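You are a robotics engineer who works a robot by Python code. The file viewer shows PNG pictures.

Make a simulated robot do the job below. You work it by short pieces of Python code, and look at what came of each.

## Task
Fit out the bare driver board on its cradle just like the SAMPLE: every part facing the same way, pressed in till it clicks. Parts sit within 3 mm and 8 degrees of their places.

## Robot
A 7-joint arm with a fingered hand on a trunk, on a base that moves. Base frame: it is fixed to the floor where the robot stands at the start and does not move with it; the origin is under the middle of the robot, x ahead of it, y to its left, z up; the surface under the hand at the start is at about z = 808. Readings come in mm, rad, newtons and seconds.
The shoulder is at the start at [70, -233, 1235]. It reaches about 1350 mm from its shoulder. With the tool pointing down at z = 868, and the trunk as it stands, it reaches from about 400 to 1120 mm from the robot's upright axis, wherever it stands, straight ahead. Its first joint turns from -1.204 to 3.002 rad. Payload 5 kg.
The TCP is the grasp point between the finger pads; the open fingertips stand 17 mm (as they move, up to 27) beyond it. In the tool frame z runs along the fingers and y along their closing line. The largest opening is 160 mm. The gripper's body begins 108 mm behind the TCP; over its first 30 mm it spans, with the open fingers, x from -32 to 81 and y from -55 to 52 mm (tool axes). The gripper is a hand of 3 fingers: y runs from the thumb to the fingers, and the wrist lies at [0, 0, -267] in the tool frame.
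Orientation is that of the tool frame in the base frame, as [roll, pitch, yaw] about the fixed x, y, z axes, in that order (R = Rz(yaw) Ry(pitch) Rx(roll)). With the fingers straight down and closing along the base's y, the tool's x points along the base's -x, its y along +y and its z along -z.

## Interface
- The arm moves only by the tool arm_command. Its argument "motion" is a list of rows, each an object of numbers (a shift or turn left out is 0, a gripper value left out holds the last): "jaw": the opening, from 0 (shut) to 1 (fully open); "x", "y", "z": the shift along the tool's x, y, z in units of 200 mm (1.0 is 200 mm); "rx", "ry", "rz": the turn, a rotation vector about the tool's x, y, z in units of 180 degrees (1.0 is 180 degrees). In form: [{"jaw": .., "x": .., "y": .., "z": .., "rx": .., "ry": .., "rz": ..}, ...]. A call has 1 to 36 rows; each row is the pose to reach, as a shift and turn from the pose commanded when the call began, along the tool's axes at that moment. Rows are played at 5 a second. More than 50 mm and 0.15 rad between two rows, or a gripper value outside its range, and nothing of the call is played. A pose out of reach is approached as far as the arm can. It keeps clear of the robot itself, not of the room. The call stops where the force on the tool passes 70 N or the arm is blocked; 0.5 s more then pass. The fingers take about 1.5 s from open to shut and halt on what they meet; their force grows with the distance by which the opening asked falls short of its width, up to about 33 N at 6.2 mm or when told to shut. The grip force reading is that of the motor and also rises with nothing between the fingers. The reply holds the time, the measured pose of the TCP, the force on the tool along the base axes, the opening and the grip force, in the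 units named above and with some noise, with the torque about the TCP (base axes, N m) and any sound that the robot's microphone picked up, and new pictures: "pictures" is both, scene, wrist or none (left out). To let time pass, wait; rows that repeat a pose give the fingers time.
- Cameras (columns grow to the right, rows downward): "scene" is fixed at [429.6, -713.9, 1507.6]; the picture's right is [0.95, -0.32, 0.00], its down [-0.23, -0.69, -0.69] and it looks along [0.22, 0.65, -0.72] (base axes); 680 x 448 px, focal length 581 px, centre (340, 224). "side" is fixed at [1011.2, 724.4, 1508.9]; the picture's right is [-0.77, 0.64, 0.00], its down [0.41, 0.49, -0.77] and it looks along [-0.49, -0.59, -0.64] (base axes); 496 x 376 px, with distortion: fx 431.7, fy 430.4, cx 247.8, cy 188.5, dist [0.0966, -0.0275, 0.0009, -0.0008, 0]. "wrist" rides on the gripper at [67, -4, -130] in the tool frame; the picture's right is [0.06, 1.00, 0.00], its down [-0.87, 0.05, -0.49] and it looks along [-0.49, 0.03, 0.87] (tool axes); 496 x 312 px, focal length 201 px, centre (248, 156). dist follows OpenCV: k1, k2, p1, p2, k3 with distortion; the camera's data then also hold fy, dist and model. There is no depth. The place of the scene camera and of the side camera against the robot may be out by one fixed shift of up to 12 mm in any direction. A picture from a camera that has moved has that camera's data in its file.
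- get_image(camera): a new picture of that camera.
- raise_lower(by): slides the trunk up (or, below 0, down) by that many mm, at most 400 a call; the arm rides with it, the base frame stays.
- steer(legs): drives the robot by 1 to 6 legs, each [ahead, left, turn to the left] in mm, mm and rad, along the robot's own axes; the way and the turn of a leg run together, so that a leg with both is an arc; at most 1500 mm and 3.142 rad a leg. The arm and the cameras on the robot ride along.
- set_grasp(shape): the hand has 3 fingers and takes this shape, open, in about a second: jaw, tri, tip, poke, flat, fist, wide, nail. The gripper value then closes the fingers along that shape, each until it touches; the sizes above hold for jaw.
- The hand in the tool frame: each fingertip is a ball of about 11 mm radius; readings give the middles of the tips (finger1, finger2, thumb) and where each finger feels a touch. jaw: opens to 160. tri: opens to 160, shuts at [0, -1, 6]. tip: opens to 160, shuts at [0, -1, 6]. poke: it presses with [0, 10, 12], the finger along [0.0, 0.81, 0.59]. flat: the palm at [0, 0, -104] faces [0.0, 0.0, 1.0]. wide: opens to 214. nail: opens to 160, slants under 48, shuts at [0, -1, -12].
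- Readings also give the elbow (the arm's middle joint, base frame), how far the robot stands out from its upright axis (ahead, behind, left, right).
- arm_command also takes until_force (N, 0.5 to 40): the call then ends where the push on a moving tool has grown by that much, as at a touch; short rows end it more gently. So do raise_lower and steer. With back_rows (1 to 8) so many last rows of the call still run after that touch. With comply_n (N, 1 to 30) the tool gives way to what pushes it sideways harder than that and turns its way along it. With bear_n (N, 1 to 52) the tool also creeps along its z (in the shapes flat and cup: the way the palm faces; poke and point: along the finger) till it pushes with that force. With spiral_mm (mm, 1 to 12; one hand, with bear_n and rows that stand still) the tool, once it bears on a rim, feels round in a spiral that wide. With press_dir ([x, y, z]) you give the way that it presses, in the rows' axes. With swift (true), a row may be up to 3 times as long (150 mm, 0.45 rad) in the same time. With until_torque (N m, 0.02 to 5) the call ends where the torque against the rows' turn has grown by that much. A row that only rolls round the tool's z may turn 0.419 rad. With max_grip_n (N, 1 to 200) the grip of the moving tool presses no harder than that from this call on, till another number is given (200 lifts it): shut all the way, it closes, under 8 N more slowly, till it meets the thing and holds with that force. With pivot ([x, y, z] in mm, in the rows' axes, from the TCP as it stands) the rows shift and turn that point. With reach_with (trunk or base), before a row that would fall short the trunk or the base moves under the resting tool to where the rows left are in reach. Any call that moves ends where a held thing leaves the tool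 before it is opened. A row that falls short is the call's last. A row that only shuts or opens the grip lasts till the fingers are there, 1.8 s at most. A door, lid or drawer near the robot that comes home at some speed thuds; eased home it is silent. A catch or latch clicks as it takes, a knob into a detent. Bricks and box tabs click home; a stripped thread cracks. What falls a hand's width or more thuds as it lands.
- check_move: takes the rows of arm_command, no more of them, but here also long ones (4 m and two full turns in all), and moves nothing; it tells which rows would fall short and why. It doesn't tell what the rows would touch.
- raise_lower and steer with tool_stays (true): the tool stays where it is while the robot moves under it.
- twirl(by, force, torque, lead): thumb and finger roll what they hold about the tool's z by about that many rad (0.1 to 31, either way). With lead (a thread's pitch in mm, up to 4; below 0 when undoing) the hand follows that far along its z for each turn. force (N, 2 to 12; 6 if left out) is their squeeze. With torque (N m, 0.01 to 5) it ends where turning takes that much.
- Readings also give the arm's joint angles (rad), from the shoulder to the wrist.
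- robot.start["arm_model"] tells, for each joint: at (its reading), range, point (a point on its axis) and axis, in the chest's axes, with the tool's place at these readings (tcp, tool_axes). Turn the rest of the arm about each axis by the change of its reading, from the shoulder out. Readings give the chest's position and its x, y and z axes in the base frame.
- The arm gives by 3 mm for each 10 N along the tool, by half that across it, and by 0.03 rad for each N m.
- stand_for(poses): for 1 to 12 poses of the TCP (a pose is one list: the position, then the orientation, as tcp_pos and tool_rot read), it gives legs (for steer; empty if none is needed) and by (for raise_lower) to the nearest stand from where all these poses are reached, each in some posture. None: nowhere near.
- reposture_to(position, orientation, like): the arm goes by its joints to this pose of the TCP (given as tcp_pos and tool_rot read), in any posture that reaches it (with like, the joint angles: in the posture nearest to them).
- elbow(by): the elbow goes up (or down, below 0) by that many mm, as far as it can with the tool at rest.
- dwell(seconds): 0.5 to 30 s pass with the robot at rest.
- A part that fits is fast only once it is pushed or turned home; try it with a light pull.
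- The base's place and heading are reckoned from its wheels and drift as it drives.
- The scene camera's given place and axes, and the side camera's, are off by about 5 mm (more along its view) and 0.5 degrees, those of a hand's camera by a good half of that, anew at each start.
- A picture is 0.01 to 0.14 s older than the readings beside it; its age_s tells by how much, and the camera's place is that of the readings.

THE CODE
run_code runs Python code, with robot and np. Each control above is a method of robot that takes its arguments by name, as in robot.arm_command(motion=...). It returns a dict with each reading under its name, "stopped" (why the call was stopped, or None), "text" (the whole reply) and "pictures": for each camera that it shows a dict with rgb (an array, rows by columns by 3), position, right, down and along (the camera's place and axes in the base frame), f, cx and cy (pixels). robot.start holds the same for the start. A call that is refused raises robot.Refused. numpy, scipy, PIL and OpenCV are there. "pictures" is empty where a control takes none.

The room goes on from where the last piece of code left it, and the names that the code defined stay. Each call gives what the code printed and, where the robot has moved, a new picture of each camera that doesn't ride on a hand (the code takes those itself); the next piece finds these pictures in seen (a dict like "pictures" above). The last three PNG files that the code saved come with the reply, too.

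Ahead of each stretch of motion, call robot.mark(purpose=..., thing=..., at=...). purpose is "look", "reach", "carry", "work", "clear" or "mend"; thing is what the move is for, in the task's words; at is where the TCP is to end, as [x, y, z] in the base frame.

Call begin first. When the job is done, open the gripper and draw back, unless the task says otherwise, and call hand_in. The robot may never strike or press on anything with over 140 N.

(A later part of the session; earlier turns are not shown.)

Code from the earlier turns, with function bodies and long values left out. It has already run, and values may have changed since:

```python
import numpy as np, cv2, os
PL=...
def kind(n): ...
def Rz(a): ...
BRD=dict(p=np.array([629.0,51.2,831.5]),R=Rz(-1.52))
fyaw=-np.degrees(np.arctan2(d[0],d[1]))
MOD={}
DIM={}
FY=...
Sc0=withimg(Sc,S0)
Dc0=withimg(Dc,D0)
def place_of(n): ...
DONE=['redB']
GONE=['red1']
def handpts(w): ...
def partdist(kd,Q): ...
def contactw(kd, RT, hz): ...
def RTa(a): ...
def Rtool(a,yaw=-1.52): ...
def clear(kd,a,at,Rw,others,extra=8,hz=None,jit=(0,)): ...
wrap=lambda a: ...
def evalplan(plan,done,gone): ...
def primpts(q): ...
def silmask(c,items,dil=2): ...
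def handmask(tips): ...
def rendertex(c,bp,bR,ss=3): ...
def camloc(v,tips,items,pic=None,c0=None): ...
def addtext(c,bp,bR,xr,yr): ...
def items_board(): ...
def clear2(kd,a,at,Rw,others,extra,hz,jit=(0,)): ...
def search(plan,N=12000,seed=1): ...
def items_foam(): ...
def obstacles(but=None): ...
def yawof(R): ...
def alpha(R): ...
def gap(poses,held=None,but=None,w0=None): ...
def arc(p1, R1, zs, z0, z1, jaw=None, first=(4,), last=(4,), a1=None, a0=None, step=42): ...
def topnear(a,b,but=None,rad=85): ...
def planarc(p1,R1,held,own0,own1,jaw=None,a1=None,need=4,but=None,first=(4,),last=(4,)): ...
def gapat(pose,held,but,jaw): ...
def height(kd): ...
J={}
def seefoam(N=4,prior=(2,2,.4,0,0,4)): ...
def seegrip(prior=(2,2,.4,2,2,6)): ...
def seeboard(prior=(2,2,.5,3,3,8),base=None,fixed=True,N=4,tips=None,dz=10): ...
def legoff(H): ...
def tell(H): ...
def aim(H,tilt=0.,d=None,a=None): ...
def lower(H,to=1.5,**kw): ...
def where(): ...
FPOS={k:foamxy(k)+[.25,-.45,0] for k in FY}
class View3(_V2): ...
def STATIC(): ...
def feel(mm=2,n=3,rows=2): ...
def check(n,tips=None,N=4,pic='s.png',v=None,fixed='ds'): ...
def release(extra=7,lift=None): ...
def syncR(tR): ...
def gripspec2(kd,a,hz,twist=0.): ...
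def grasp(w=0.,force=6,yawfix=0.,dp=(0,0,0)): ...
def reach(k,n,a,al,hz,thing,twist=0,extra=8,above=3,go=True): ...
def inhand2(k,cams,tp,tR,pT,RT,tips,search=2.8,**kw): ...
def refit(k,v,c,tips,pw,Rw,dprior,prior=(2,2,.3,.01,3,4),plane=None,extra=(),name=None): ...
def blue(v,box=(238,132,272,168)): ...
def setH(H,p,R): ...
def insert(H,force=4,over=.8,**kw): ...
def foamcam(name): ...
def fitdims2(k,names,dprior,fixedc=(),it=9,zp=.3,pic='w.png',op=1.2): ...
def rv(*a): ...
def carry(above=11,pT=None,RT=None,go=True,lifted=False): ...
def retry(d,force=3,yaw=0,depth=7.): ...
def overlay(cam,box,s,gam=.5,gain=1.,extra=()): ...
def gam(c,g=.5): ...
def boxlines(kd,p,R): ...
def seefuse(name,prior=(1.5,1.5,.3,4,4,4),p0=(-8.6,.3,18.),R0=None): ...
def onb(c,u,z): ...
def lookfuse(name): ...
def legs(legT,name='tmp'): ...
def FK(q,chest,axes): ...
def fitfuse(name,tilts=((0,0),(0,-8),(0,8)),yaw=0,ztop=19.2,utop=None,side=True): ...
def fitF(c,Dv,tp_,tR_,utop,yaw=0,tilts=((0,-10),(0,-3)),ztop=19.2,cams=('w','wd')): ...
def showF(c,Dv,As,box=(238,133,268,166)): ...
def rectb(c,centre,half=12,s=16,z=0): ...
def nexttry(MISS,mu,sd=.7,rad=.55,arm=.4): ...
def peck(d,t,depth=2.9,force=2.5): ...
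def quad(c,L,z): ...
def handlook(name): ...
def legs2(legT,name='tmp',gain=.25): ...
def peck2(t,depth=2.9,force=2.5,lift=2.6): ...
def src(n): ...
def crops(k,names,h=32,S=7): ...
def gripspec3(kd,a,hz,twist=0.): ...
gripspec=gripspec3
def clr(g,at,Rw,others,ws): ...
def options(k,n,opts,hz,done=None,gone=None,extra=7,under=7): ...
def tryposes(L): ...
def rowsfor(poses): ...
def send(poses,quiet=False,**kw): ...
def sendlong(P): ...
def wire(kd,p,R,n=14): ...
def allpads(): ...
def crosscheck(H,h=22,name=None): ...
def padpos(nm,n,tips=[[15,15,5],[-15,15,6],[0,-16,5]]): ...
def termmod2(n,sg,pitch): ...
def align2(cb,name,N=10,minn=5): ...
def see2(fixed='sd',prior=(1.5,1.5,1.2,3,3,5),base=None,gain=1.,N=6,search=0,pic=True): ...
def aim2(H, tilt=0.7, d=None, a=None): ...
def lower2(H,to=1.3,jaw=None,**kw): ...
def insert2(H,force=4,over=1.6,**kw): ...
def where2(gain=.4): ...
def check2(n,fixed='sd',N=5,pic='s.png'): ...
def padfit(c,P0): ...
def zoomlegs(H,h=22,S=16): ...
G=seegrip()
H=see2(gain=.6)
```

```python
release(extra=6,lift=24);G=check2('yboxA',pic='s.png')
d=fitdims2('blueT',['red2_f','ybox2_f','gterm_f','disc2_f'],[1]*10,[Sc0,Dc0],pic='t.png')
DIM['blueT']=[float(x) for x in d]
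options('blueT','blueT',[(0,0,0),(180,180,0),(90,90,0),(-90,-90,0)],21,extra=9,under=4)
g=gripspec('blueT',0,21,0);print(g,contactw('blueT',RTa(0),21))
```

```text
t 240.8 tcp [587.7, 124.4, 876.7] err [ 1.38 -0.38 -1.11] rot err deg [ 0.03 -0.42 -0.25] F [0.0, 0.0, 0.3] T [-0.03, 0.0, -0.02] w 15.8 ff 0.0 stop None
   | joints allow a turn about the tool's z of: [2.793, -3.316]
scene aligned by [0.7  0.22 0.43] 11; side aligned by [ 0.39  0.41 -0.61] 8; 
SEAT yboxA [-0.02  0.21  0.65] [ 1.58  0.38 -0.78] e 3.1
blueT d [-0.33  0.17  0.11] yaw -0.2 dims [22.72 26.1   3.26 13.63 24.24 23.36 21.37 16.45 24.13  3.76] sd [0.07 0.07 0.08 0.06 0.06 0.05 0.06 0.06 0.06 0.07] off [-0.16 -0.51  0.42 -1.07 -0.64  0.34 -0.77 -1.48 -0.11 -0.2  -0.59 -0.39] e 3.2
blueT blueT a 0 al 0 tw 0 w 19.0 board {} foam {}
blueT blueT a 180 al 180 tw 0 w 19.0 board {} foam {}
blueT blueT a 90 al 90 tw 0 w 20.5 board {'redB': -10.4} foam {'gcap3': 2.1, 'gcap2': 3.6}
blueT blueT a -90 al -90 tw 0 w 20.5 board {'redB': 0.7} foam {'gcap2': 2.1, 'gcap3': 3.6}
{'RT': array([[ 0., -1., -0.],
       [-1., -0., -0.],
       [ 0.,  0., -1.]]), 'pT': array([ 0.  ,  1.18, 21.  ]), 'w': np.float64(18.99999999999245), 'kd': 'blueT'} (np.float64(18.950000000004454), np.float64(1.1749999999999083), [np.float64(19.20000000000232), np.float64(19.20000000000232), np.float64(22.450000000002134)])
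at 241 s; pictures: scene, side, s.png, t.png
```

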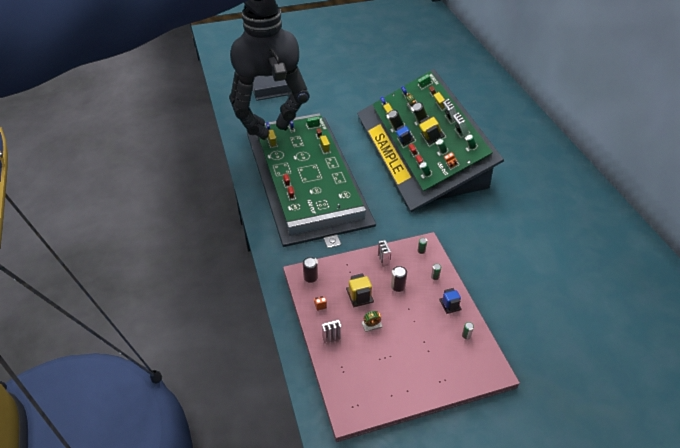

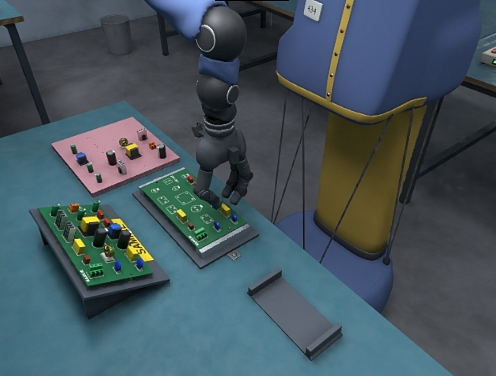

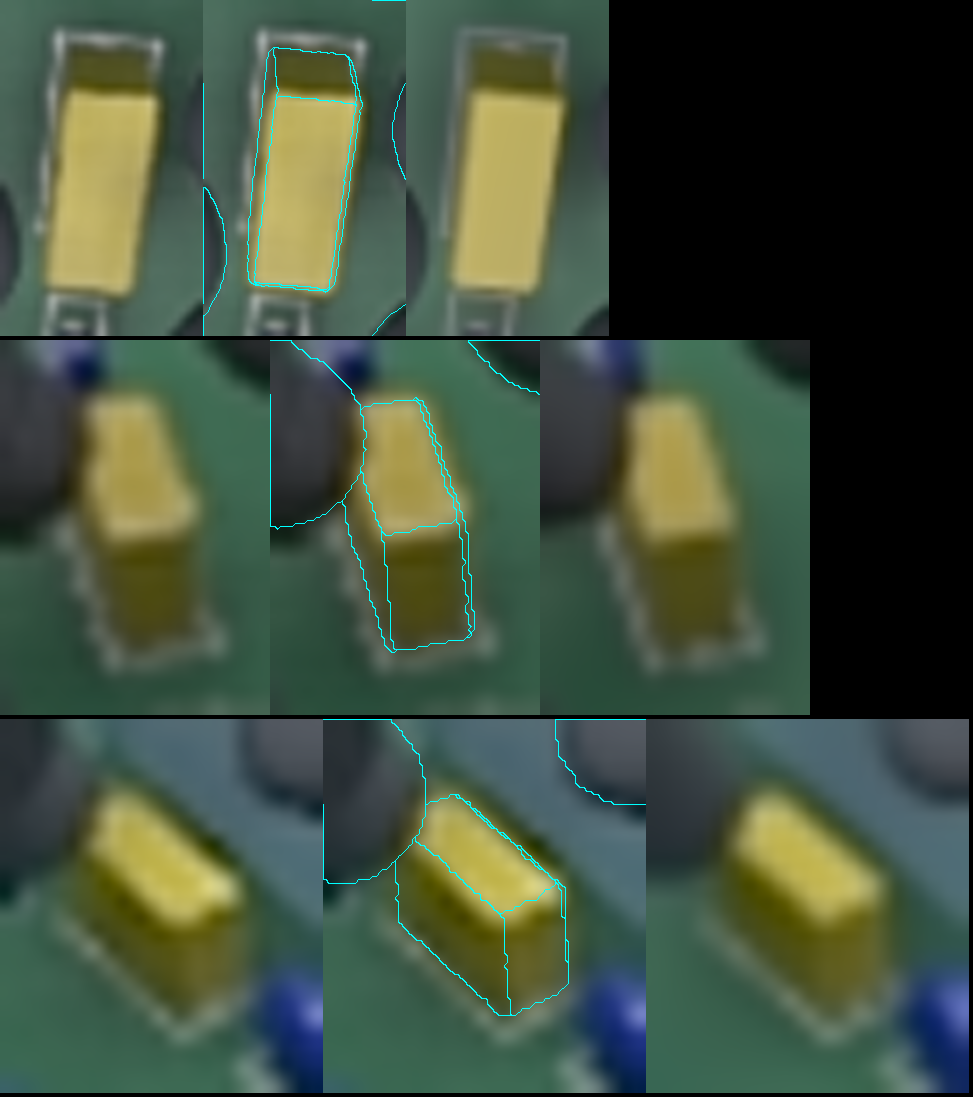

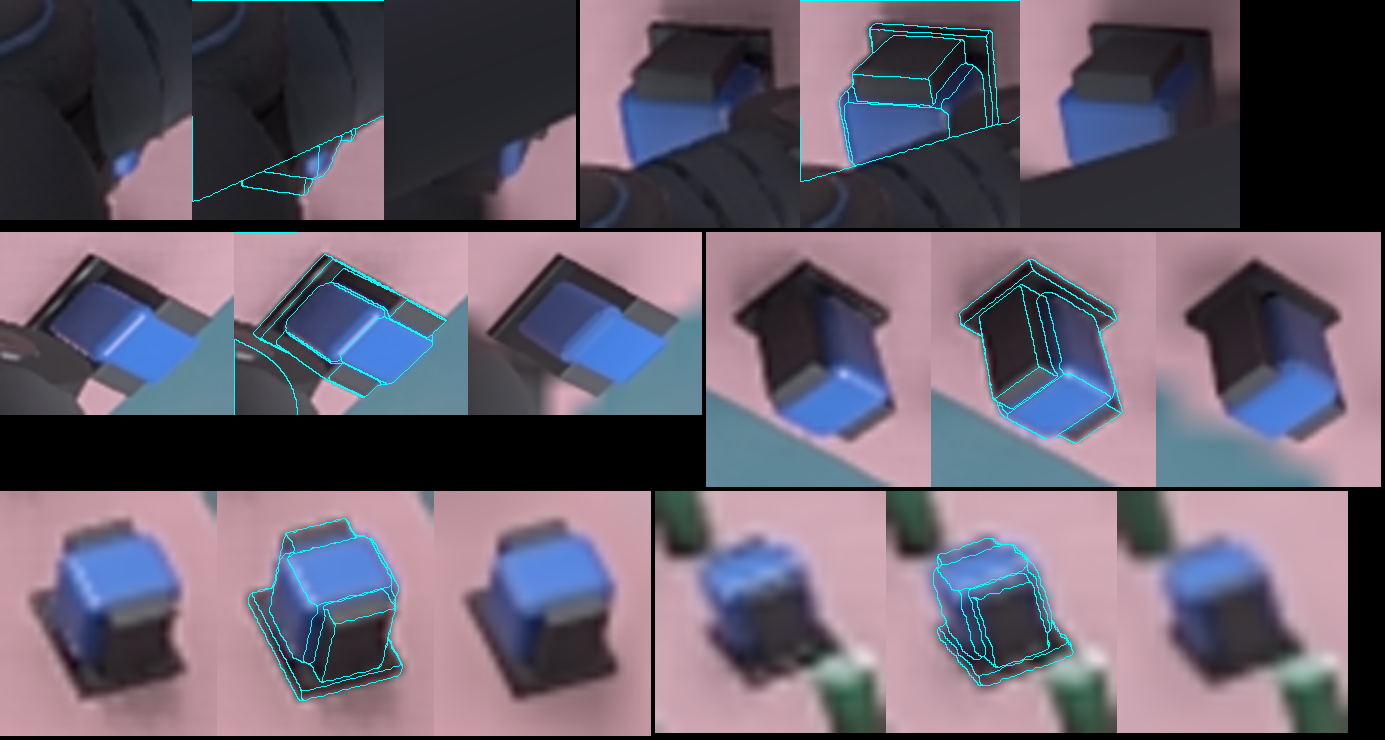

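```python
reach('blueT','blueT',0,0,22.,'blue transformer',extra=11,above=4)
```

```text
grip [ 0.    1.18 22.  ] w 19.0 tcp [ 745.84 -296.93  836.  ] alpha 0
path rows 16 top 878 gap (14.9, 'yboxA', 0)
t 244.5 tcp [743.8, -299.1, 841.8] err [-2.04 -2.17  1.8 ] rot err deg [-0.05 -0.41 -0.12] F [-0.4, -0.5, 0.4] T [-0.01, -0.02, 0.0] w 29.3 ff 0.1 stop None
   | joints allow a turn about the tool's z of: [3.491, -2.618]
foam: part in tool [-1.27 -2.07 25.86] want [ 0.    1.18 22.  ] yaw off [ 0.14  0.1  -0.15] e 2.5 tips [ 14.4   25.1  -15.1   25.1    0.29 -27.26] world [-1.28  0.52  0.72]
at 244 s; pictures: scene, side, s.png, w.png
```

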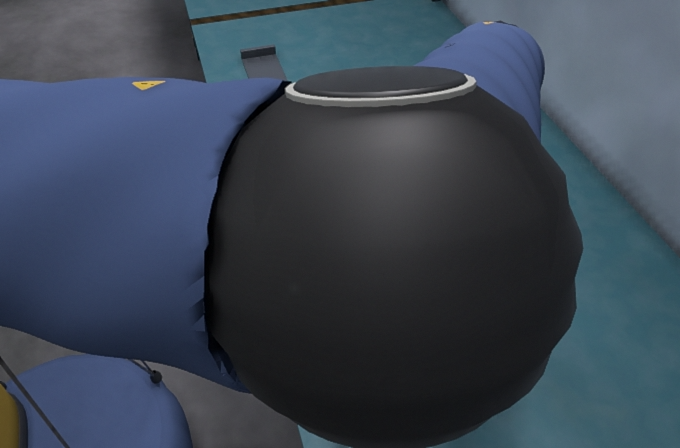

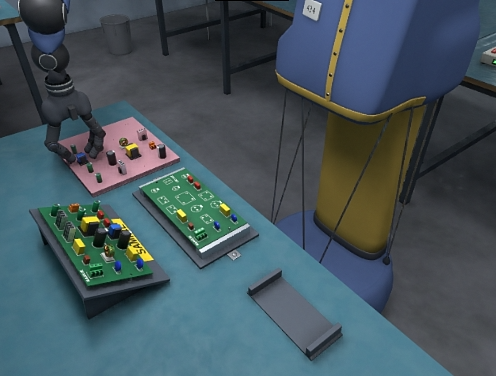

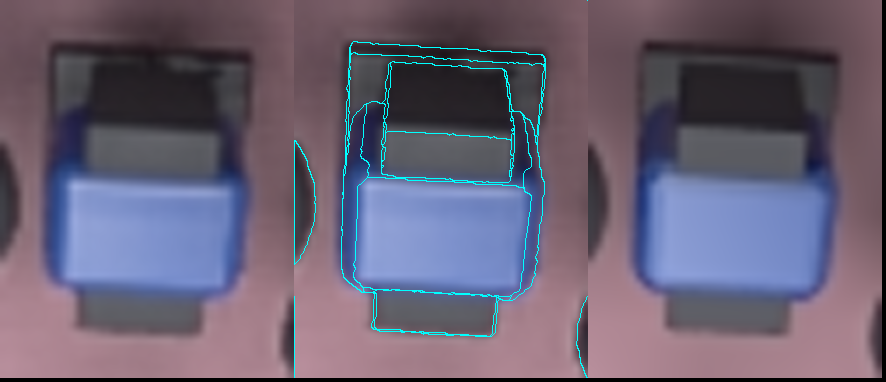

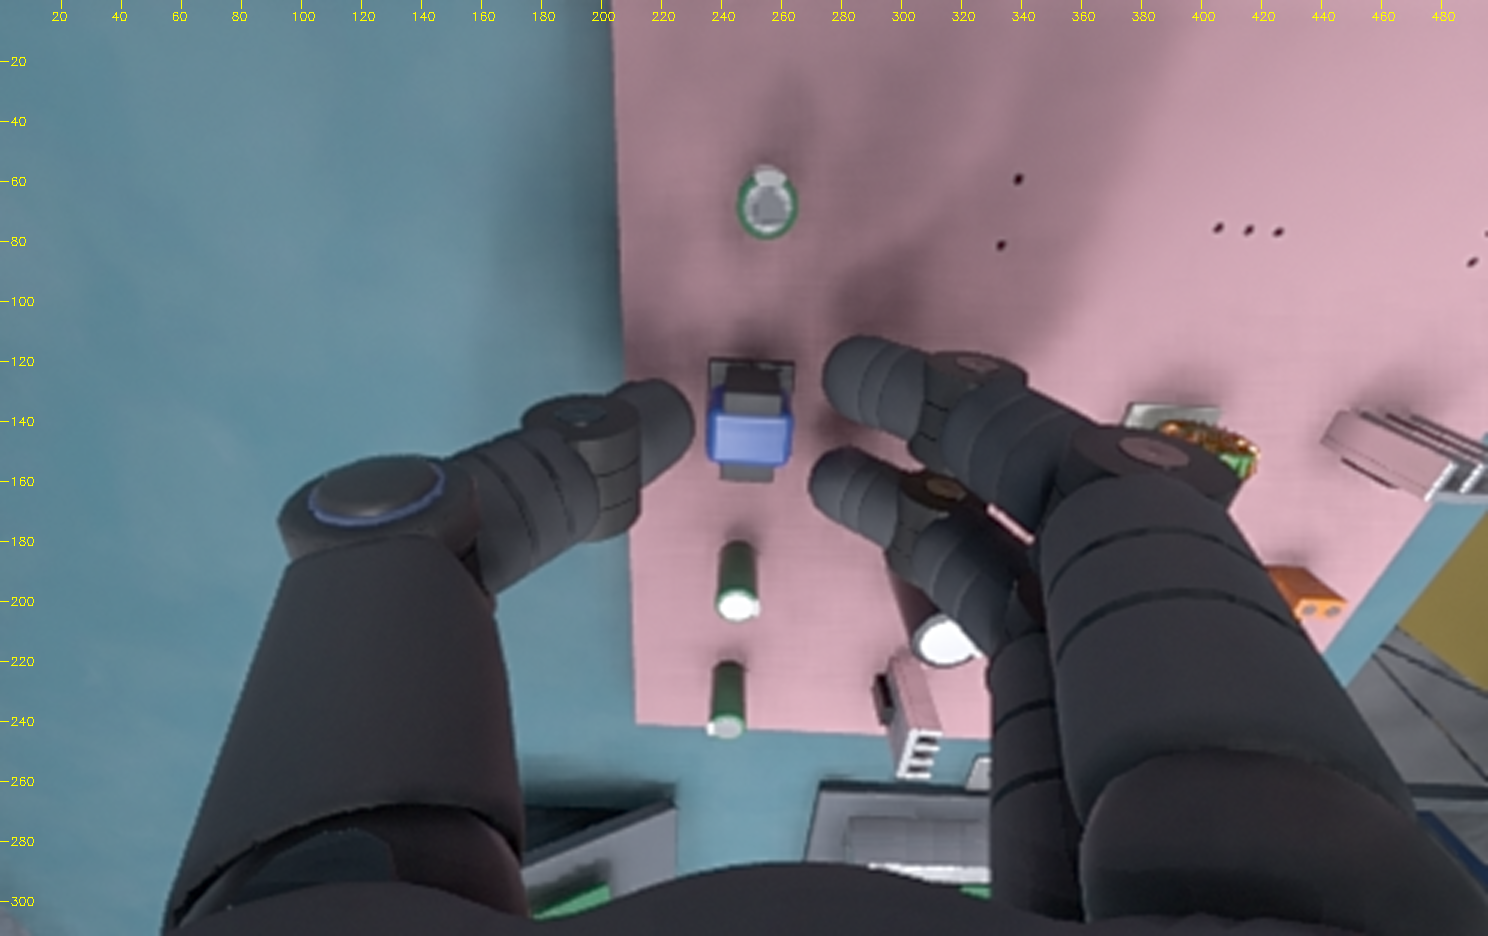

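```python
grasp(w=8.,force=8);G=seegrip()
```

```text
t 246.0 tcp [745.2, -295.8, 837.4] err [0.7  0.54 0.69] rot err deg [-0.05 -0.41 -0.12] F [0.0, -0.5, -0.5] T [0.03, 0.02, 0.01] w 15.7 ff 8.2 stop None
   | mean force: [-0.25, 0.04, 0.21]
   | touch: [[8.4, 11.7, 5.3], [-9.1, 12.5, 6.5], [-0.5, -9.4, 5.3]]
   | joints allow a turn about the tool's z of: [3.491, -2.618]
[[15.0, 18.3, 5.5], [-14.4, 16.9, 5.5], [0.3, -19.2, 4.1]]
gripped: in tool [ 0.73  0.85 21.22] turn [ 0.94 -0.01  0.05] e 2.5 tips [ 15.45  17.31 -14.82  17.11   0.31 -20.02]
at 246 s; pictures: scene, side, d.png
```

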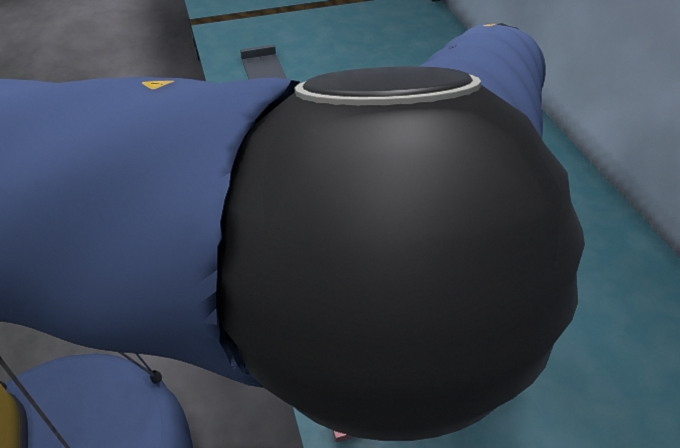

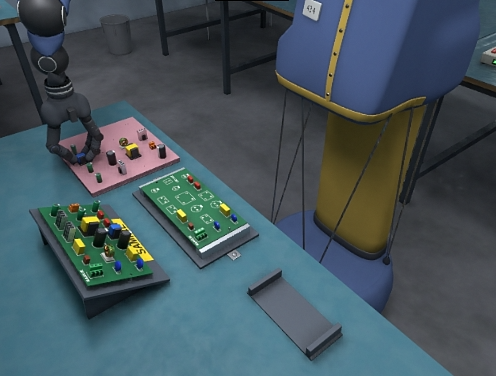

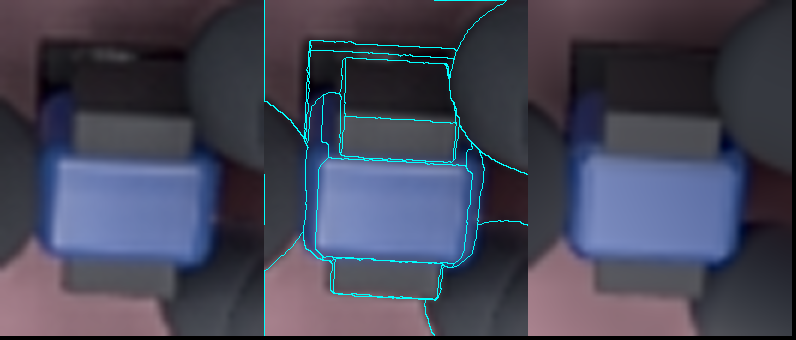

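```python
carry(above=10.5,pT=G['p'],RT=J['g']['RT']);J['base']=dict(p=G['p'],R=G['R']);H=see2(search=2.1)
```

```text
path rows 17 top 887 gap (9.7, 'redB', 14)
t 249.8 tcp [589.9, 48.8, 864.2] err [ 4.07 -0.22  0.98] rot err deg [-0.05 -0.41 -0.05] F [0.7, 0.4, 0.0] T [-0.02, -0.04, 0.05] w 16.4 ff 7.8 stop None
   | touch: [[8.6, 12.3, 6.5], [-9.3, 11.6, 6.1], [0.2, -9.1, 4.0]]
   | joints allow a turn about the tool's z of: [2.793, -3.316]
[[15.0, 18.3, 5.5], [-14.4, 16.9, 5.5], [0.3, -19.2, 4.1]]
 0.02 0.06] n 10289 ncc 0.93 tool [588.33  49.95 862.82] err [ 2.5   0.93 -0.4 ]
scene aligned by [0.76 0.28 0.49] 7; side aligned by [ 0.36  0.3  -0.53] 7; 
part in tool [ 0.26  0.85 21.76] [ 0.95 -0.31  0.28] sd [0.04 0.06 0.1  0.23 0.37 0.24] e 2.9 
  LEGS off [2.55 1.55 3.06] turn [ 0.91 -0.39  0.38]
at 250 s; pictures: scene, side, s.png
```

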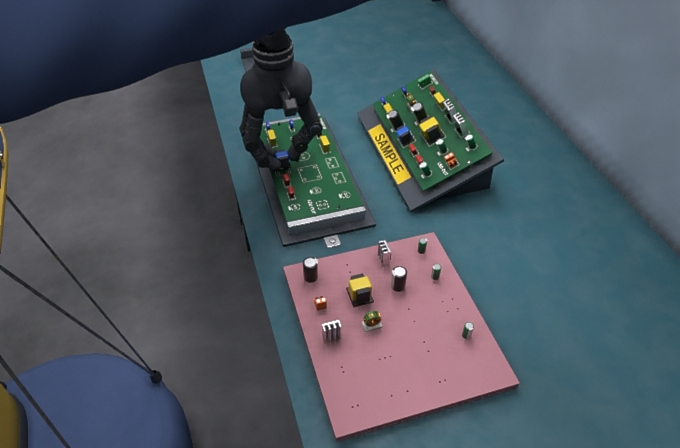

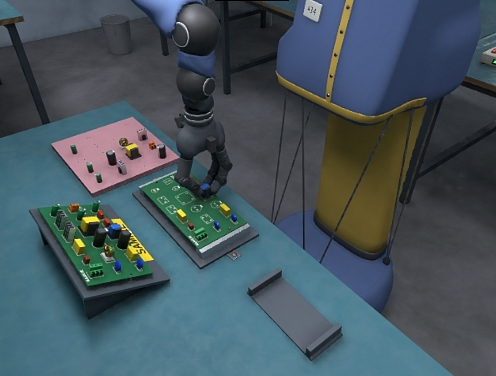

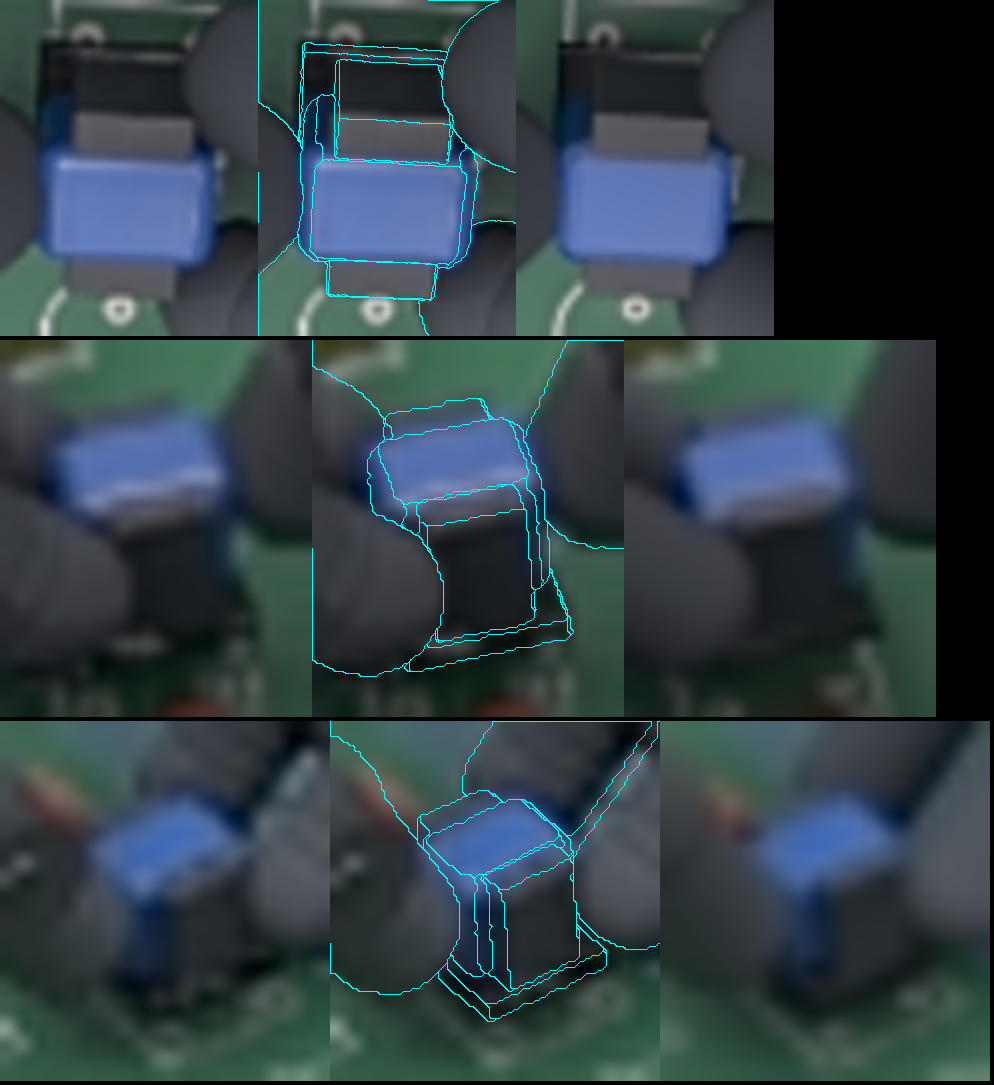

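```python
lower2(H,to=1.3,tilt=.4);H=see2(gain=.6)
```

```text
t 250.7 tcp [586.0, 48.9, 861.8] err [0.18 0.26 0.74] rot err deg [-0.03 -0.28 -0.3 ] F [-1.0, 0.1, -0.7] T [0.03, 0.0, 0.02] w 16.4 ff 7.6 stop None
   | touch: [[9.0, 12.6, 5.5], [-8.8, 12.5, 6.3], [-0.2, -8.4, 4.1]]
   | joints allow a turn about the tool's z of: [2.793, -3.316]
[[15.0, 18.3, 5.5], [-14.4, 16.9, 5.5], [0.3, -19.2, 4.1]]
 0.02 0.06] n 10454 ncc 0.93 tool [585.93  48.81 860.65] err [ 0.11  0.17 -0.41]
scene aligned by [0.77 0.27 0.48] 7; side aligned by [ 0.36  0.31 -0.54] 7; 
part in tool [ 0.42  1.33 21.68] [0.73 1.05 0.82] sd [0.04 0.06 0.11 0.25 0.38 0.24] e 2.9 
  LEGS off [-0.59 -0.02  0.98] turn [0.3  1.26 0.38]
at 251 s; pictures: scene, side, s.png
```

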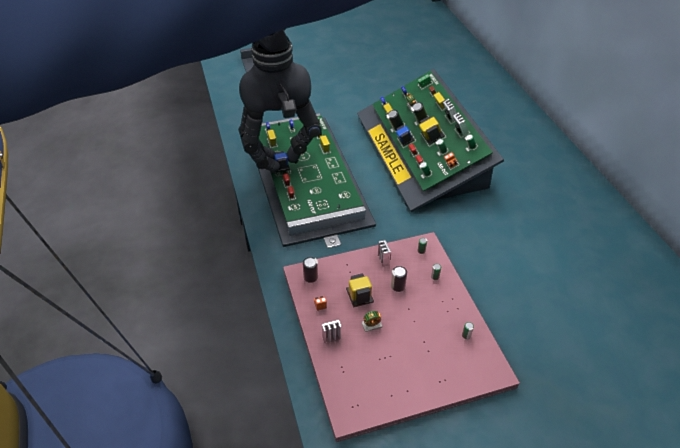

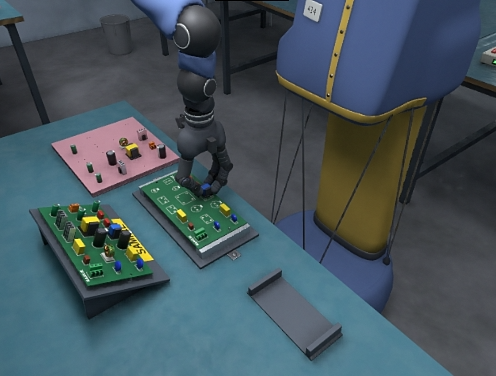

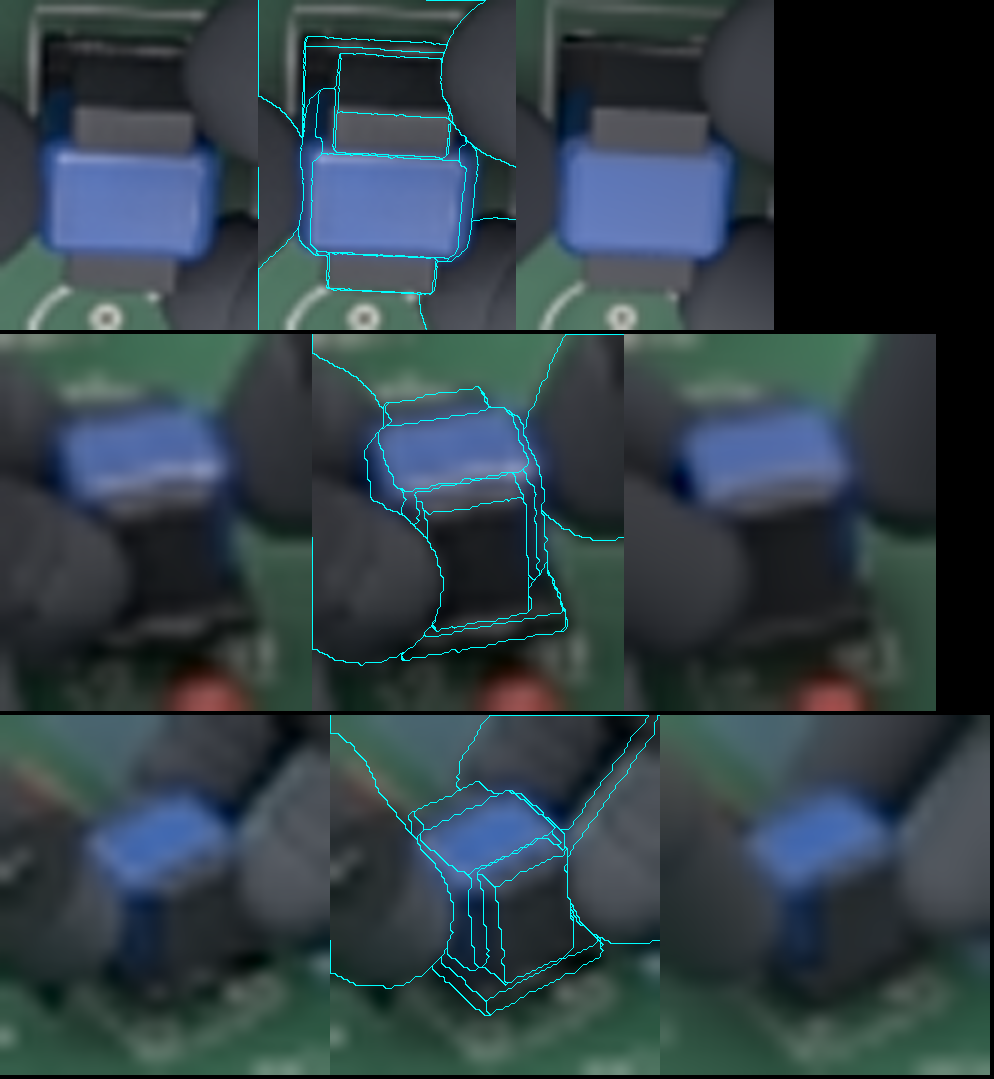

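```python
r=insert2(H,force=5,tilt=0,d=(-.27,.05,1.),a=(0,0,.2));s=where2()
```

```text
t 253.1 tcp [587.8, 48.5, 855.5] err [ 1.6  -0.25  3.95] rot err deg [ 0.03 -0.22  0.01] F [0.2, 1.3, 1.4] T [0.03, 0.03, -0.02] w 14.1 ff 8.0 stop stopped in row 8: the force on the tool changed by as much as was asked; the commanded pose now lies on the row's line, as far along as the tool got
   | touch: [[10.7, 9.2, 6.1], [-10.9, 10.6, 5.6], [-0.3, -8.5, 4.2]]
   | joints allow a turn about the tool's z of: [2.793, -3.316]
   | heard: snap
   | stopped in row 8: the force on the tool changed by as much as was asked; the commanded pose now lies on the row's line, as far along as the tool got
[[14.1, 15.9, 5.7], [-14.5, 15.4, 6.1], [0.7, -16.8, 3.9]]
tool [585.97  48.51 854.08] err [-0.23 -0.24  2.53] seat off [-0.38 -0.36  0.9 ] legs [-0.52 -0.33 -5.59]
at 253 s; pictures: scene, side
```

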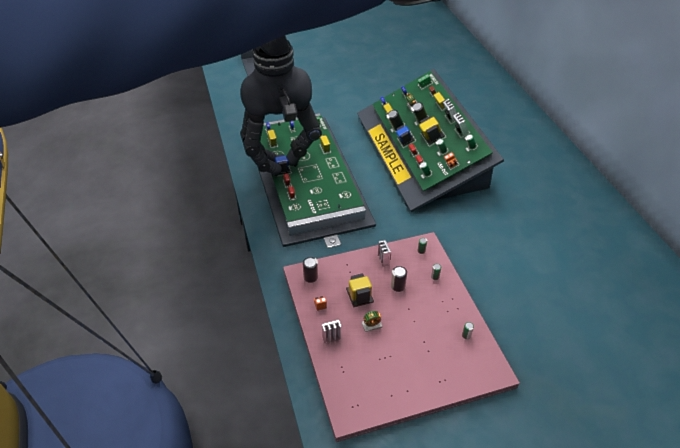

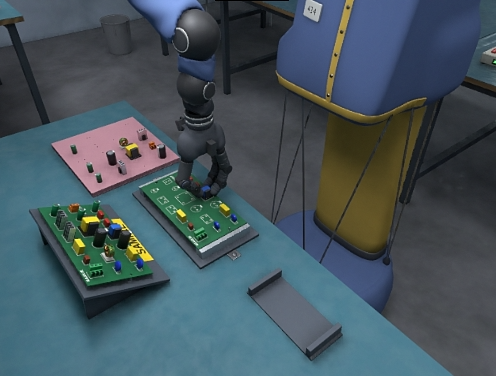

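```python
release(extra=7,lift=28);G=check2('blueT',pic='s.png')
d=fitdims2('gcap3',['blueT_f','ybox2_f','ybox1_f','red2_f'],[.7]*5,[Sc0,Dc0],pic='t.png')
d=fitdims2('gcap2',['blueT_f','ybox2_f','gterm_f'],[.7]*5,[Sc0,Dc0],pic='w.png')
```

```text
t 255.4 tcp [584.9, 47.6, 883.5] err [-1.21 -1.05  1.42] rot err deg [ 0.03 -0.29  0.02] F [0.4, 0.1, 0.1] T [0.02, 0.06, 0.01] w 26.7 ff 0.1 stop None
   | joints allow a turn about the tool's z of: [2.793, -3.316]
scene aligned by [0.01 0.45 0.51] 8; side aligned by [-0.24  0.58 -0.43] 7; 
SEAT blueT [0.04 0.   0.75] [ 0.45 -0.29  0.18] e 2.9
gcap3 d [-0.61 -0.03 -0.06] yaw -0.5 dims [ 6.19 24.36  4.8   2.97  0.45] sd [0.03 0.08 0.02 0.03 0.05] off [ 0.62  0.91  0.23 -0.67  0.61 -0.27 -0.19 -0.91  0.08 -0.57 -0.51  0.22] e 2.6
gcap2 d [ 0.52  0.18 -0.16] yaw -0.9 dims [ 6.28 24.41  4.89  3.22  0.11] sd [0.03 0.08 0.05 0.04 0.02] off [ 1.86  0.78  1.59 -1.22 -1.18  0.53 -0.88  0.22  0.33 -0.76] e 2.8
at 255 s; pictures: scene, side, s.png, t.png, w.png
```

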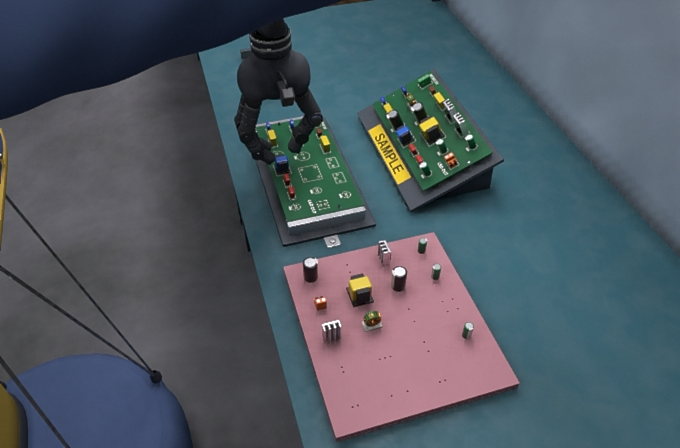

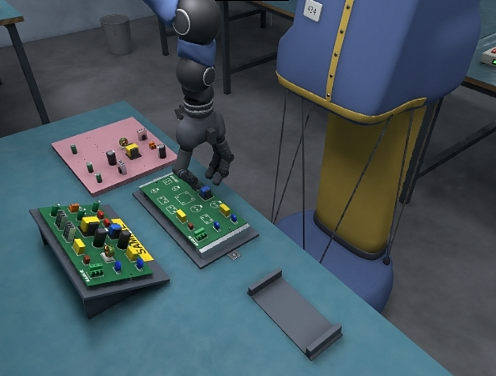

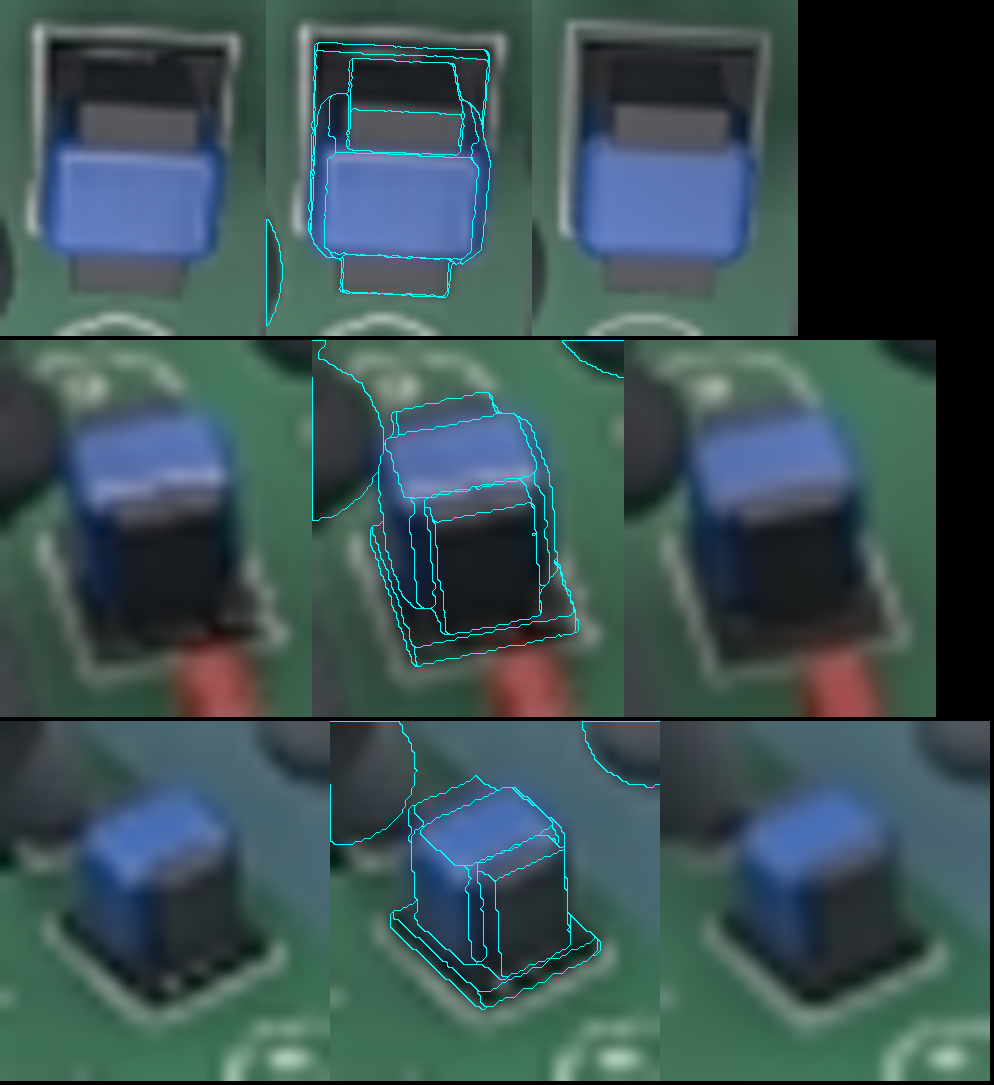

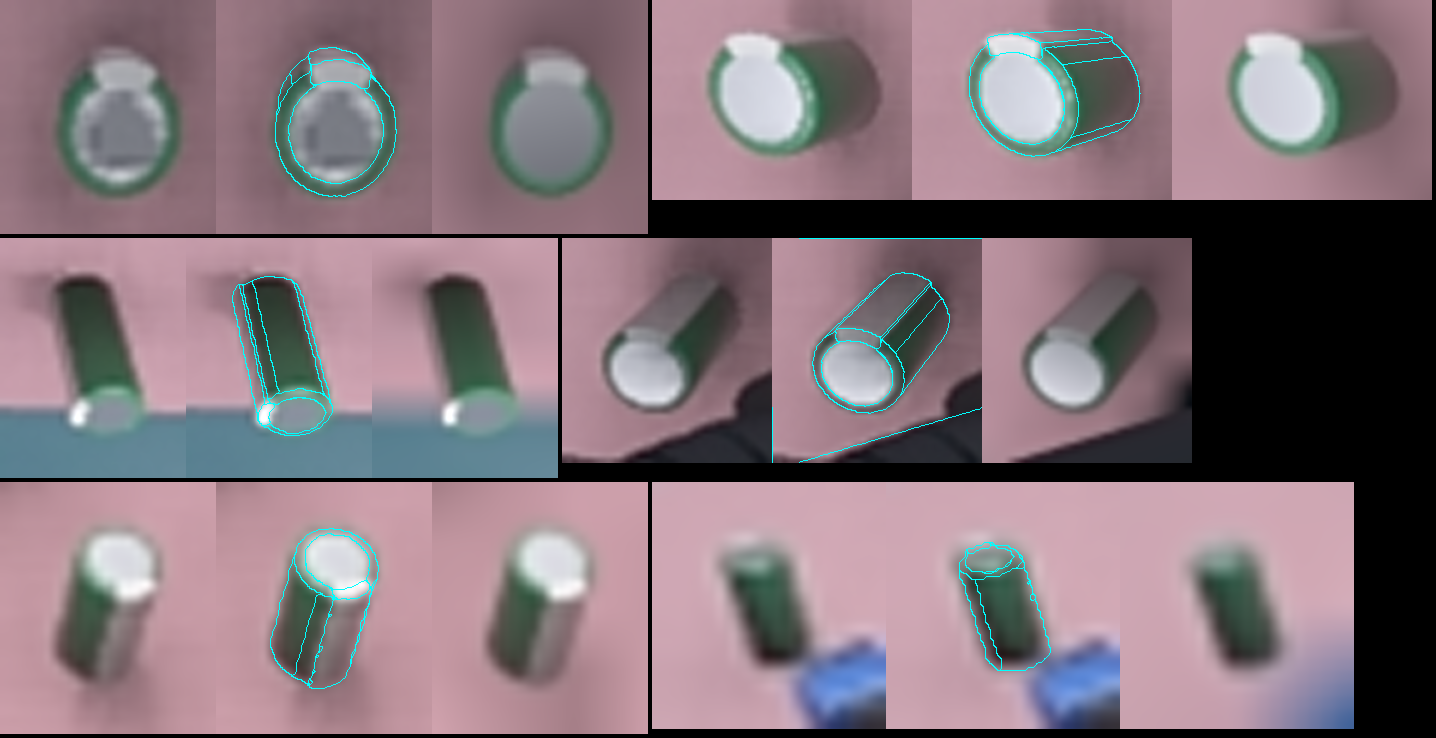

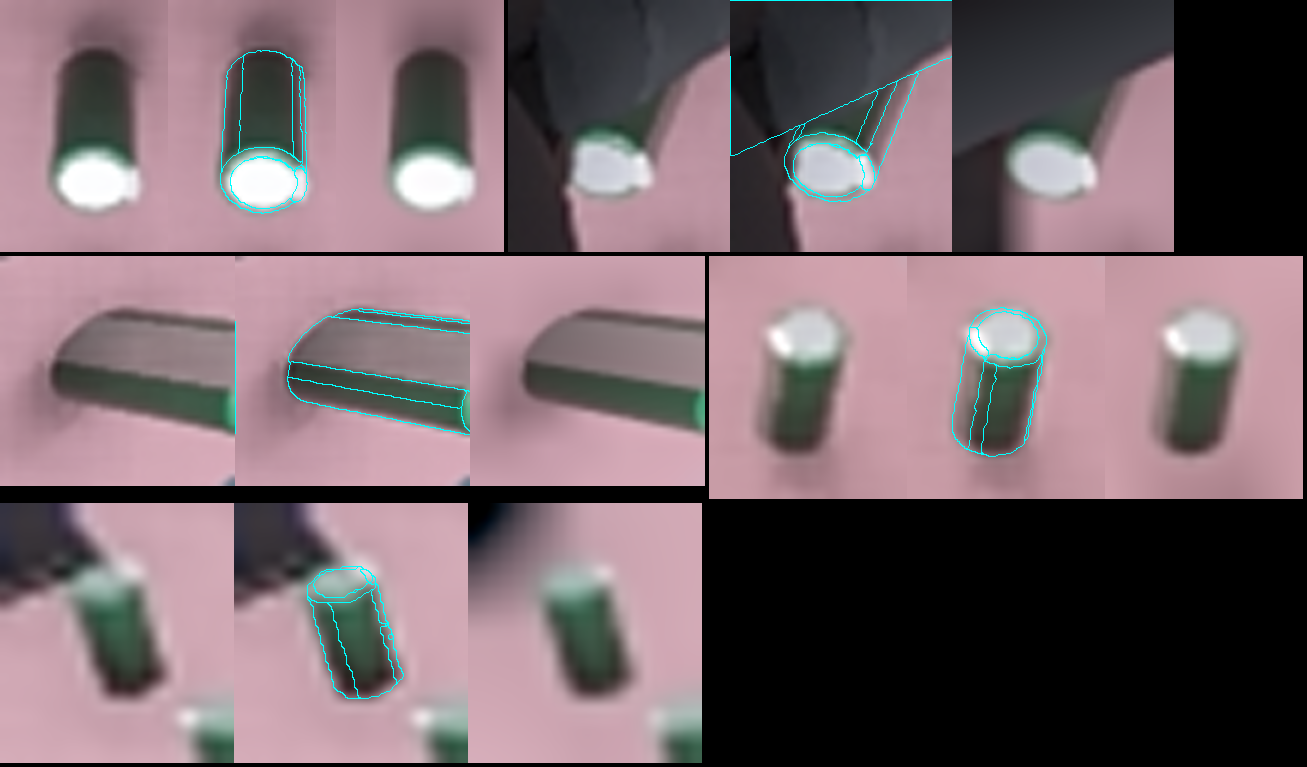

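```python
DIM['gcap']=[6.22,24.4,4.82,3.0,.4]
print(MOD['orange'](DIM['orange'])[1]['c'],MOD['gterm'](DIM['gterm'])[1]['c'])
RK=[k for k in FY if k not in GONE];RN=[n for n in PL if n not in DONE];print(RK,RN)
CAND={'gcap':[(a,-27,hz) for a in range(-165,181,15) for hz in (22,26)],'bcap':[(a,0,hz) for a in range(-165,181,15) for hz in (28,33,37)],
'hs':[(a,0,hz) for a in (0,180) for hz in (29,33)],'yelT':[(a,0,hz) for a in (0,90,180,-90) for hz in (24,30)],'toroid':[(a,0,hz) for a in (0,180) for hz in (21,24.5)],
'orange':[(a,t,19.3) for a in (0,180) for t in (-27,27)]}
def wrp(a):return (a+180)%360-180
def clrall(g,at,Rw,others,ws):
    res={n:99. for n in others}
    for w in ws:
        P,Rr=handpts(w);Rt=Rw@g['RT'].T;W=at+(P-g['pT'])@Rt.T
        for n,(k2,p2,R2) in others.items():
            if np.linalg.norm((p2-at)[:2])<120:res[n]=min(res[n],(partdist(k2,(W-p2)@R2)-Rr).min())
    return res
GS={};CBm={};CFm={}
for kd,L in CAND.items():
    for cnd in L:
        a,t,hz=cnd;g=GS[kd,cnd]=gripspec(kd,a,hz,t);lo=max(g['w']-(7 if t else 4),0)
        for n in RN:
            if kind(n)==kd:CBm[n,cnd]=clrall(g,place_of(n),BRD['R'],{m:(kind(m),place_of(m),BRD['R']) for m in PL if m!=n},(g['w']+4,lo))
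        for k in RK:
            if kind(k)==kd:CFm[k,cnd]=clrall(g,FPOS[k],Rz(fyaw+FY[k]),{m:(kind(m),FPOS[m],Rz(fyaw+FY[m])) for m in RK if m!=k},(g['w']+8,lo))
def bestopt(k,n,done,gone):
    out=[]
    for cnd in CAND[kind(k)]:
        a,t,hz=cnd;ap=wrp(a+t)
        if ap>163:ap-=360
        if ap<-182:continue
        cb=min([v for m,v in CBm[n,cnd].items() if m in done]+[99])
        for sym in ((0,180) if kind(k) in('yelT','toroid') else (0,)):
            al=wrp(a+t-FY[k]+sym)
            if al<-150:al+=360
            if al>185:continue
            cf=min([v for m,v in CFm[k,cnd].items() if m not in gone]+[99]) if not sym else min([v for m,v in CFm[k,(wrp(a+180) if wrp(a+180)!=-180 else 180,t,hz)].items() if m not in gone]+[99])
            cl=min(cb,cf-1.5);sc=min(cl,4)+.1*min(cl,8)-abs(al-ap)/250-abs(ap)/300-abs(al)/300-.08*(hz-min(c[2] for c in CAND[kind(k)]))
            out.append((sc,round(cb,1),round(cf,1),a,t,hz,ap,al))
    return max(out)
import functools
@functools.lru_cache(None)
def bo(k,n,done,gone):return bestopt(k,n,done,gone)
beam=[(0,(),frozenset(DONE),frozenset(GONE))]
for step in range(10):
    nb={}
    for s,pl,dn,gn_ in beam:
        for k in RK:
            if k in gn_:continue
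            for n in RN:
                if n in dn or kind(n)!=kind(k):continue
                o=bo(k,n,dn,gn_);cost=o[0]-3*max(0,2.5-o[0]);key=(dn|{n},gn_|{k})
                if key not in nb or nb[key][0]<s+cost:nb[key]=(s+cost,pl+((k,n,o),),*key)
    beam=list(nb.values())
for s,pl,_,_ in sorted(beam,key=lambda x:-x[0])[:1]:
    print(s)
    for q in pl:print(q[0],q[1],np.round(q[2],1))
```

```text
[ 0.    4.   13.37] [ 0.   -3.85 12.9 ]
['bcap1', 'hs2', 'gcap1', 'orange', 'yelT', 'bcap2', 'gcap2', 'hs1', 'toroid', 'gcap3'] ['gcapA', 'bcapA', 'orange', 'gcapB', 'yelT', 'bcapB', 'toroid', 'gcapC', 'hsA', 'hsB']
17.67788025697473
hs2 hsB [   3.5    8.7   14.2  180.     0.    29.  -180.     0. ]
hs1 hsA [ 4.   6.4 14.8  0.   0.  29.   0.  90. ]
yelT yelT [-1.6  7.4  1.1 90.   0.  30.  90.  90. ]
bcap2 bcapA [ 4.   4.3 14.1  0.   0.  33.   0.   0. ]
bcap1 bcapB [  2.4   3.7  16.3 135.    0.   33.  135.  -45. ]
gcap3 gcapB [  3.9   5.3  51.1  30.  -27.   22.    3.  -87. ]
orange orange [  3.5  17.9  41.8   0.  -27.   19.3 -27.  153. ]
gcap1 gcapC [   3.3    6.    23.3 -135.   -27.    22.  -162.    18. ]
gcap2 gcapA [  4.4   6.7  99.  -15.  -27.   22.  -42.  -42. ]
toroid toroid [   2.9    4.5   99.   180.     0.    24.5 -180.   -90. ]
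at 255 s; pictures: none, as the robot has not moved
```

```python
def near(dct,lim=7):return {m:round(float(v),1) for m,v in sorted(dct.items(),key=lambda x:x[1]) if v<lim}
for cnd in CAND['yelT']:print(cnd,round(GS['yelT',cnd]['w'],1),'B',near(CBm['yelT',cnd]),'F',near(CFm['yelT',cnd]))
for cnd in CAND['toroid']:print(cnd,round(GS['toroid',cnd]['w'],1),'B',near(CBm['toroid',cnd]),'F',near(CFm['toroid',cnd]))
for cnd in CAND['hs']:
    for n in('hsA','hsB'):print(cnd,n,'B',near(CBm[n,cnd]))
    for k in('hs1','hs2'):print(cnd,k,'F',near(CFm[k,cnd]))
for cnd in CAND['orange']:print(cnd,round(GS['orange',cnd]['w'],1),'B',near(CBm['orange',cnd]),'F',near(CFm['orange',cnd]))
print(DONE)
```

```text
(0, 0, 24) 28.7 B {'blueT': -9.8, 'hsB': -3.8, 'redB': 0.3, 'hsA': 3.6} F {'bcap2': -1.7}
(0, 0, 30) 28.7 B {'blueT': -6.3, 'hsB': -1.4, 'redB': 4.6, 'hsA': 5.1} F {'bcap2': 0.9}
(90, 0, 24) 32.5 B {'bcapB': -7.6, 'gcapB': -6.1} F {'toroid': -1.4}
(90, 0, 30) 32.5 B {'bcapB': -5.8, 'gcapB': -3.5} F {'toroid': 1.1}
(180, 0, 24) 28.7 B {'hsA': -10.1, 'hsB': -10.1, 'blueT': 1.5, 'redB': 1.6} F {'bcap2': -3.2}
(180, 0, 30) 28.7 B {'hsB': -6.1, 'hsA': -6.1, 'blueT': 3.0, 'redB': 4.4} F {'bcap2': -0.4}
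(-90, 0, 24) 32.5 B {'bcapB': -12.1, 'gcapB': -0.5} F {'toroid': -4.7}
(-90, 0, 30) 32.5 B {'bcapB': -9.7, 'gcapB': 2.4} F {'toroid': -0.8}
(0, 0, 21) 10.9 B {'bcapA': -7.9, 'yboxA': 0.8} F {'yelT': -3.7}
(0, 0, 24.5) 10.9 B {'bcapA': -7.2, 'yboxA': 3.3} F {'yelT': -2.1}
(180, 0, 21) 10.9 B {'yboxB': 2.3, 'yboxA': 4.4, 'fuse': 6.6} F {'yelT': -6.2}
(180, 0, 24.5) 10.9 B {'yboxB': 4.5, 'yboxA': 6.0} F {'yelT': -4.6}
(0, 0, 29) hsA B {'yelT': -5.7, 'gcapB': 4.7, 'hsB': 6.4}
(0, 0, 29) hsB B {'yelT': -5.8, 'bcapB': -0.2, 'yboxB': 4.7, 'hsA': 6.4}
(0, 0, 29) hs1 F {}
(0, 0, 29) hs2 F {}
(0, 0, 33) hsA B {'yelT': -2.8, 'hsB': 6.4}
(0, 0, 33) hsB B {'yelT': -2.8, 'bcapB': 2.0, 'yboxB': 6.3, 'hsA': 6.4}
(0, 0, 33) hs1 F {}
(0, 0, 33) hs2 F {}
(180, 0, 29) hsA B {'yelT': 3.4, 'hsB': 6.4}
(180, 0, 29) hsB B {'yelT': -3.0, 'hsA': 6.4}
(180, 0, 29) hs1 F {}
(180, 0, 29) hs2 F {}
(180, 0, 33) hsA B {'hsB': 6.4}
(180, 0, 33) hsB B {'yelT': 1.0, 'hsA': 6.4}
(180, 0, 33) hs1 F {}
(180, 0, 33) hs2 F {}
(0, -27, 19.3) 11.4 B {'gcapA': -0.6, 'gcapC': 0.3} F {'yelT': -4.8, 'bcap1': 5.9}
(0, 27, 19.3) 11.4 B {'gcapB': -11.2, 'gcapA': -5.1, 'gcapC': 3.9} F {'yelT': -3.8, 'hs1': 3.2}
(180, -27, 19.3) 11.4 B {'gcapB': -11.3, 'gcapC': -5.6, 'gcapA': 1.9, 'hsA': 6.5} F {'yelT': 3.0, 'hs1': 3.2}
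(180, 27, 19.3) 11.4 B {'gcapA': -0.1, 'gcapC': 2.4} F {'yelT': 3.0, 'bcap1': 5.9}
['redB', 'redA', 'discB', 'discA', 'fuse', 'gterm', 'yboxB', 'yboxA', 'blueT']
at 255 s; pictures: none, as the robot has not moved
```

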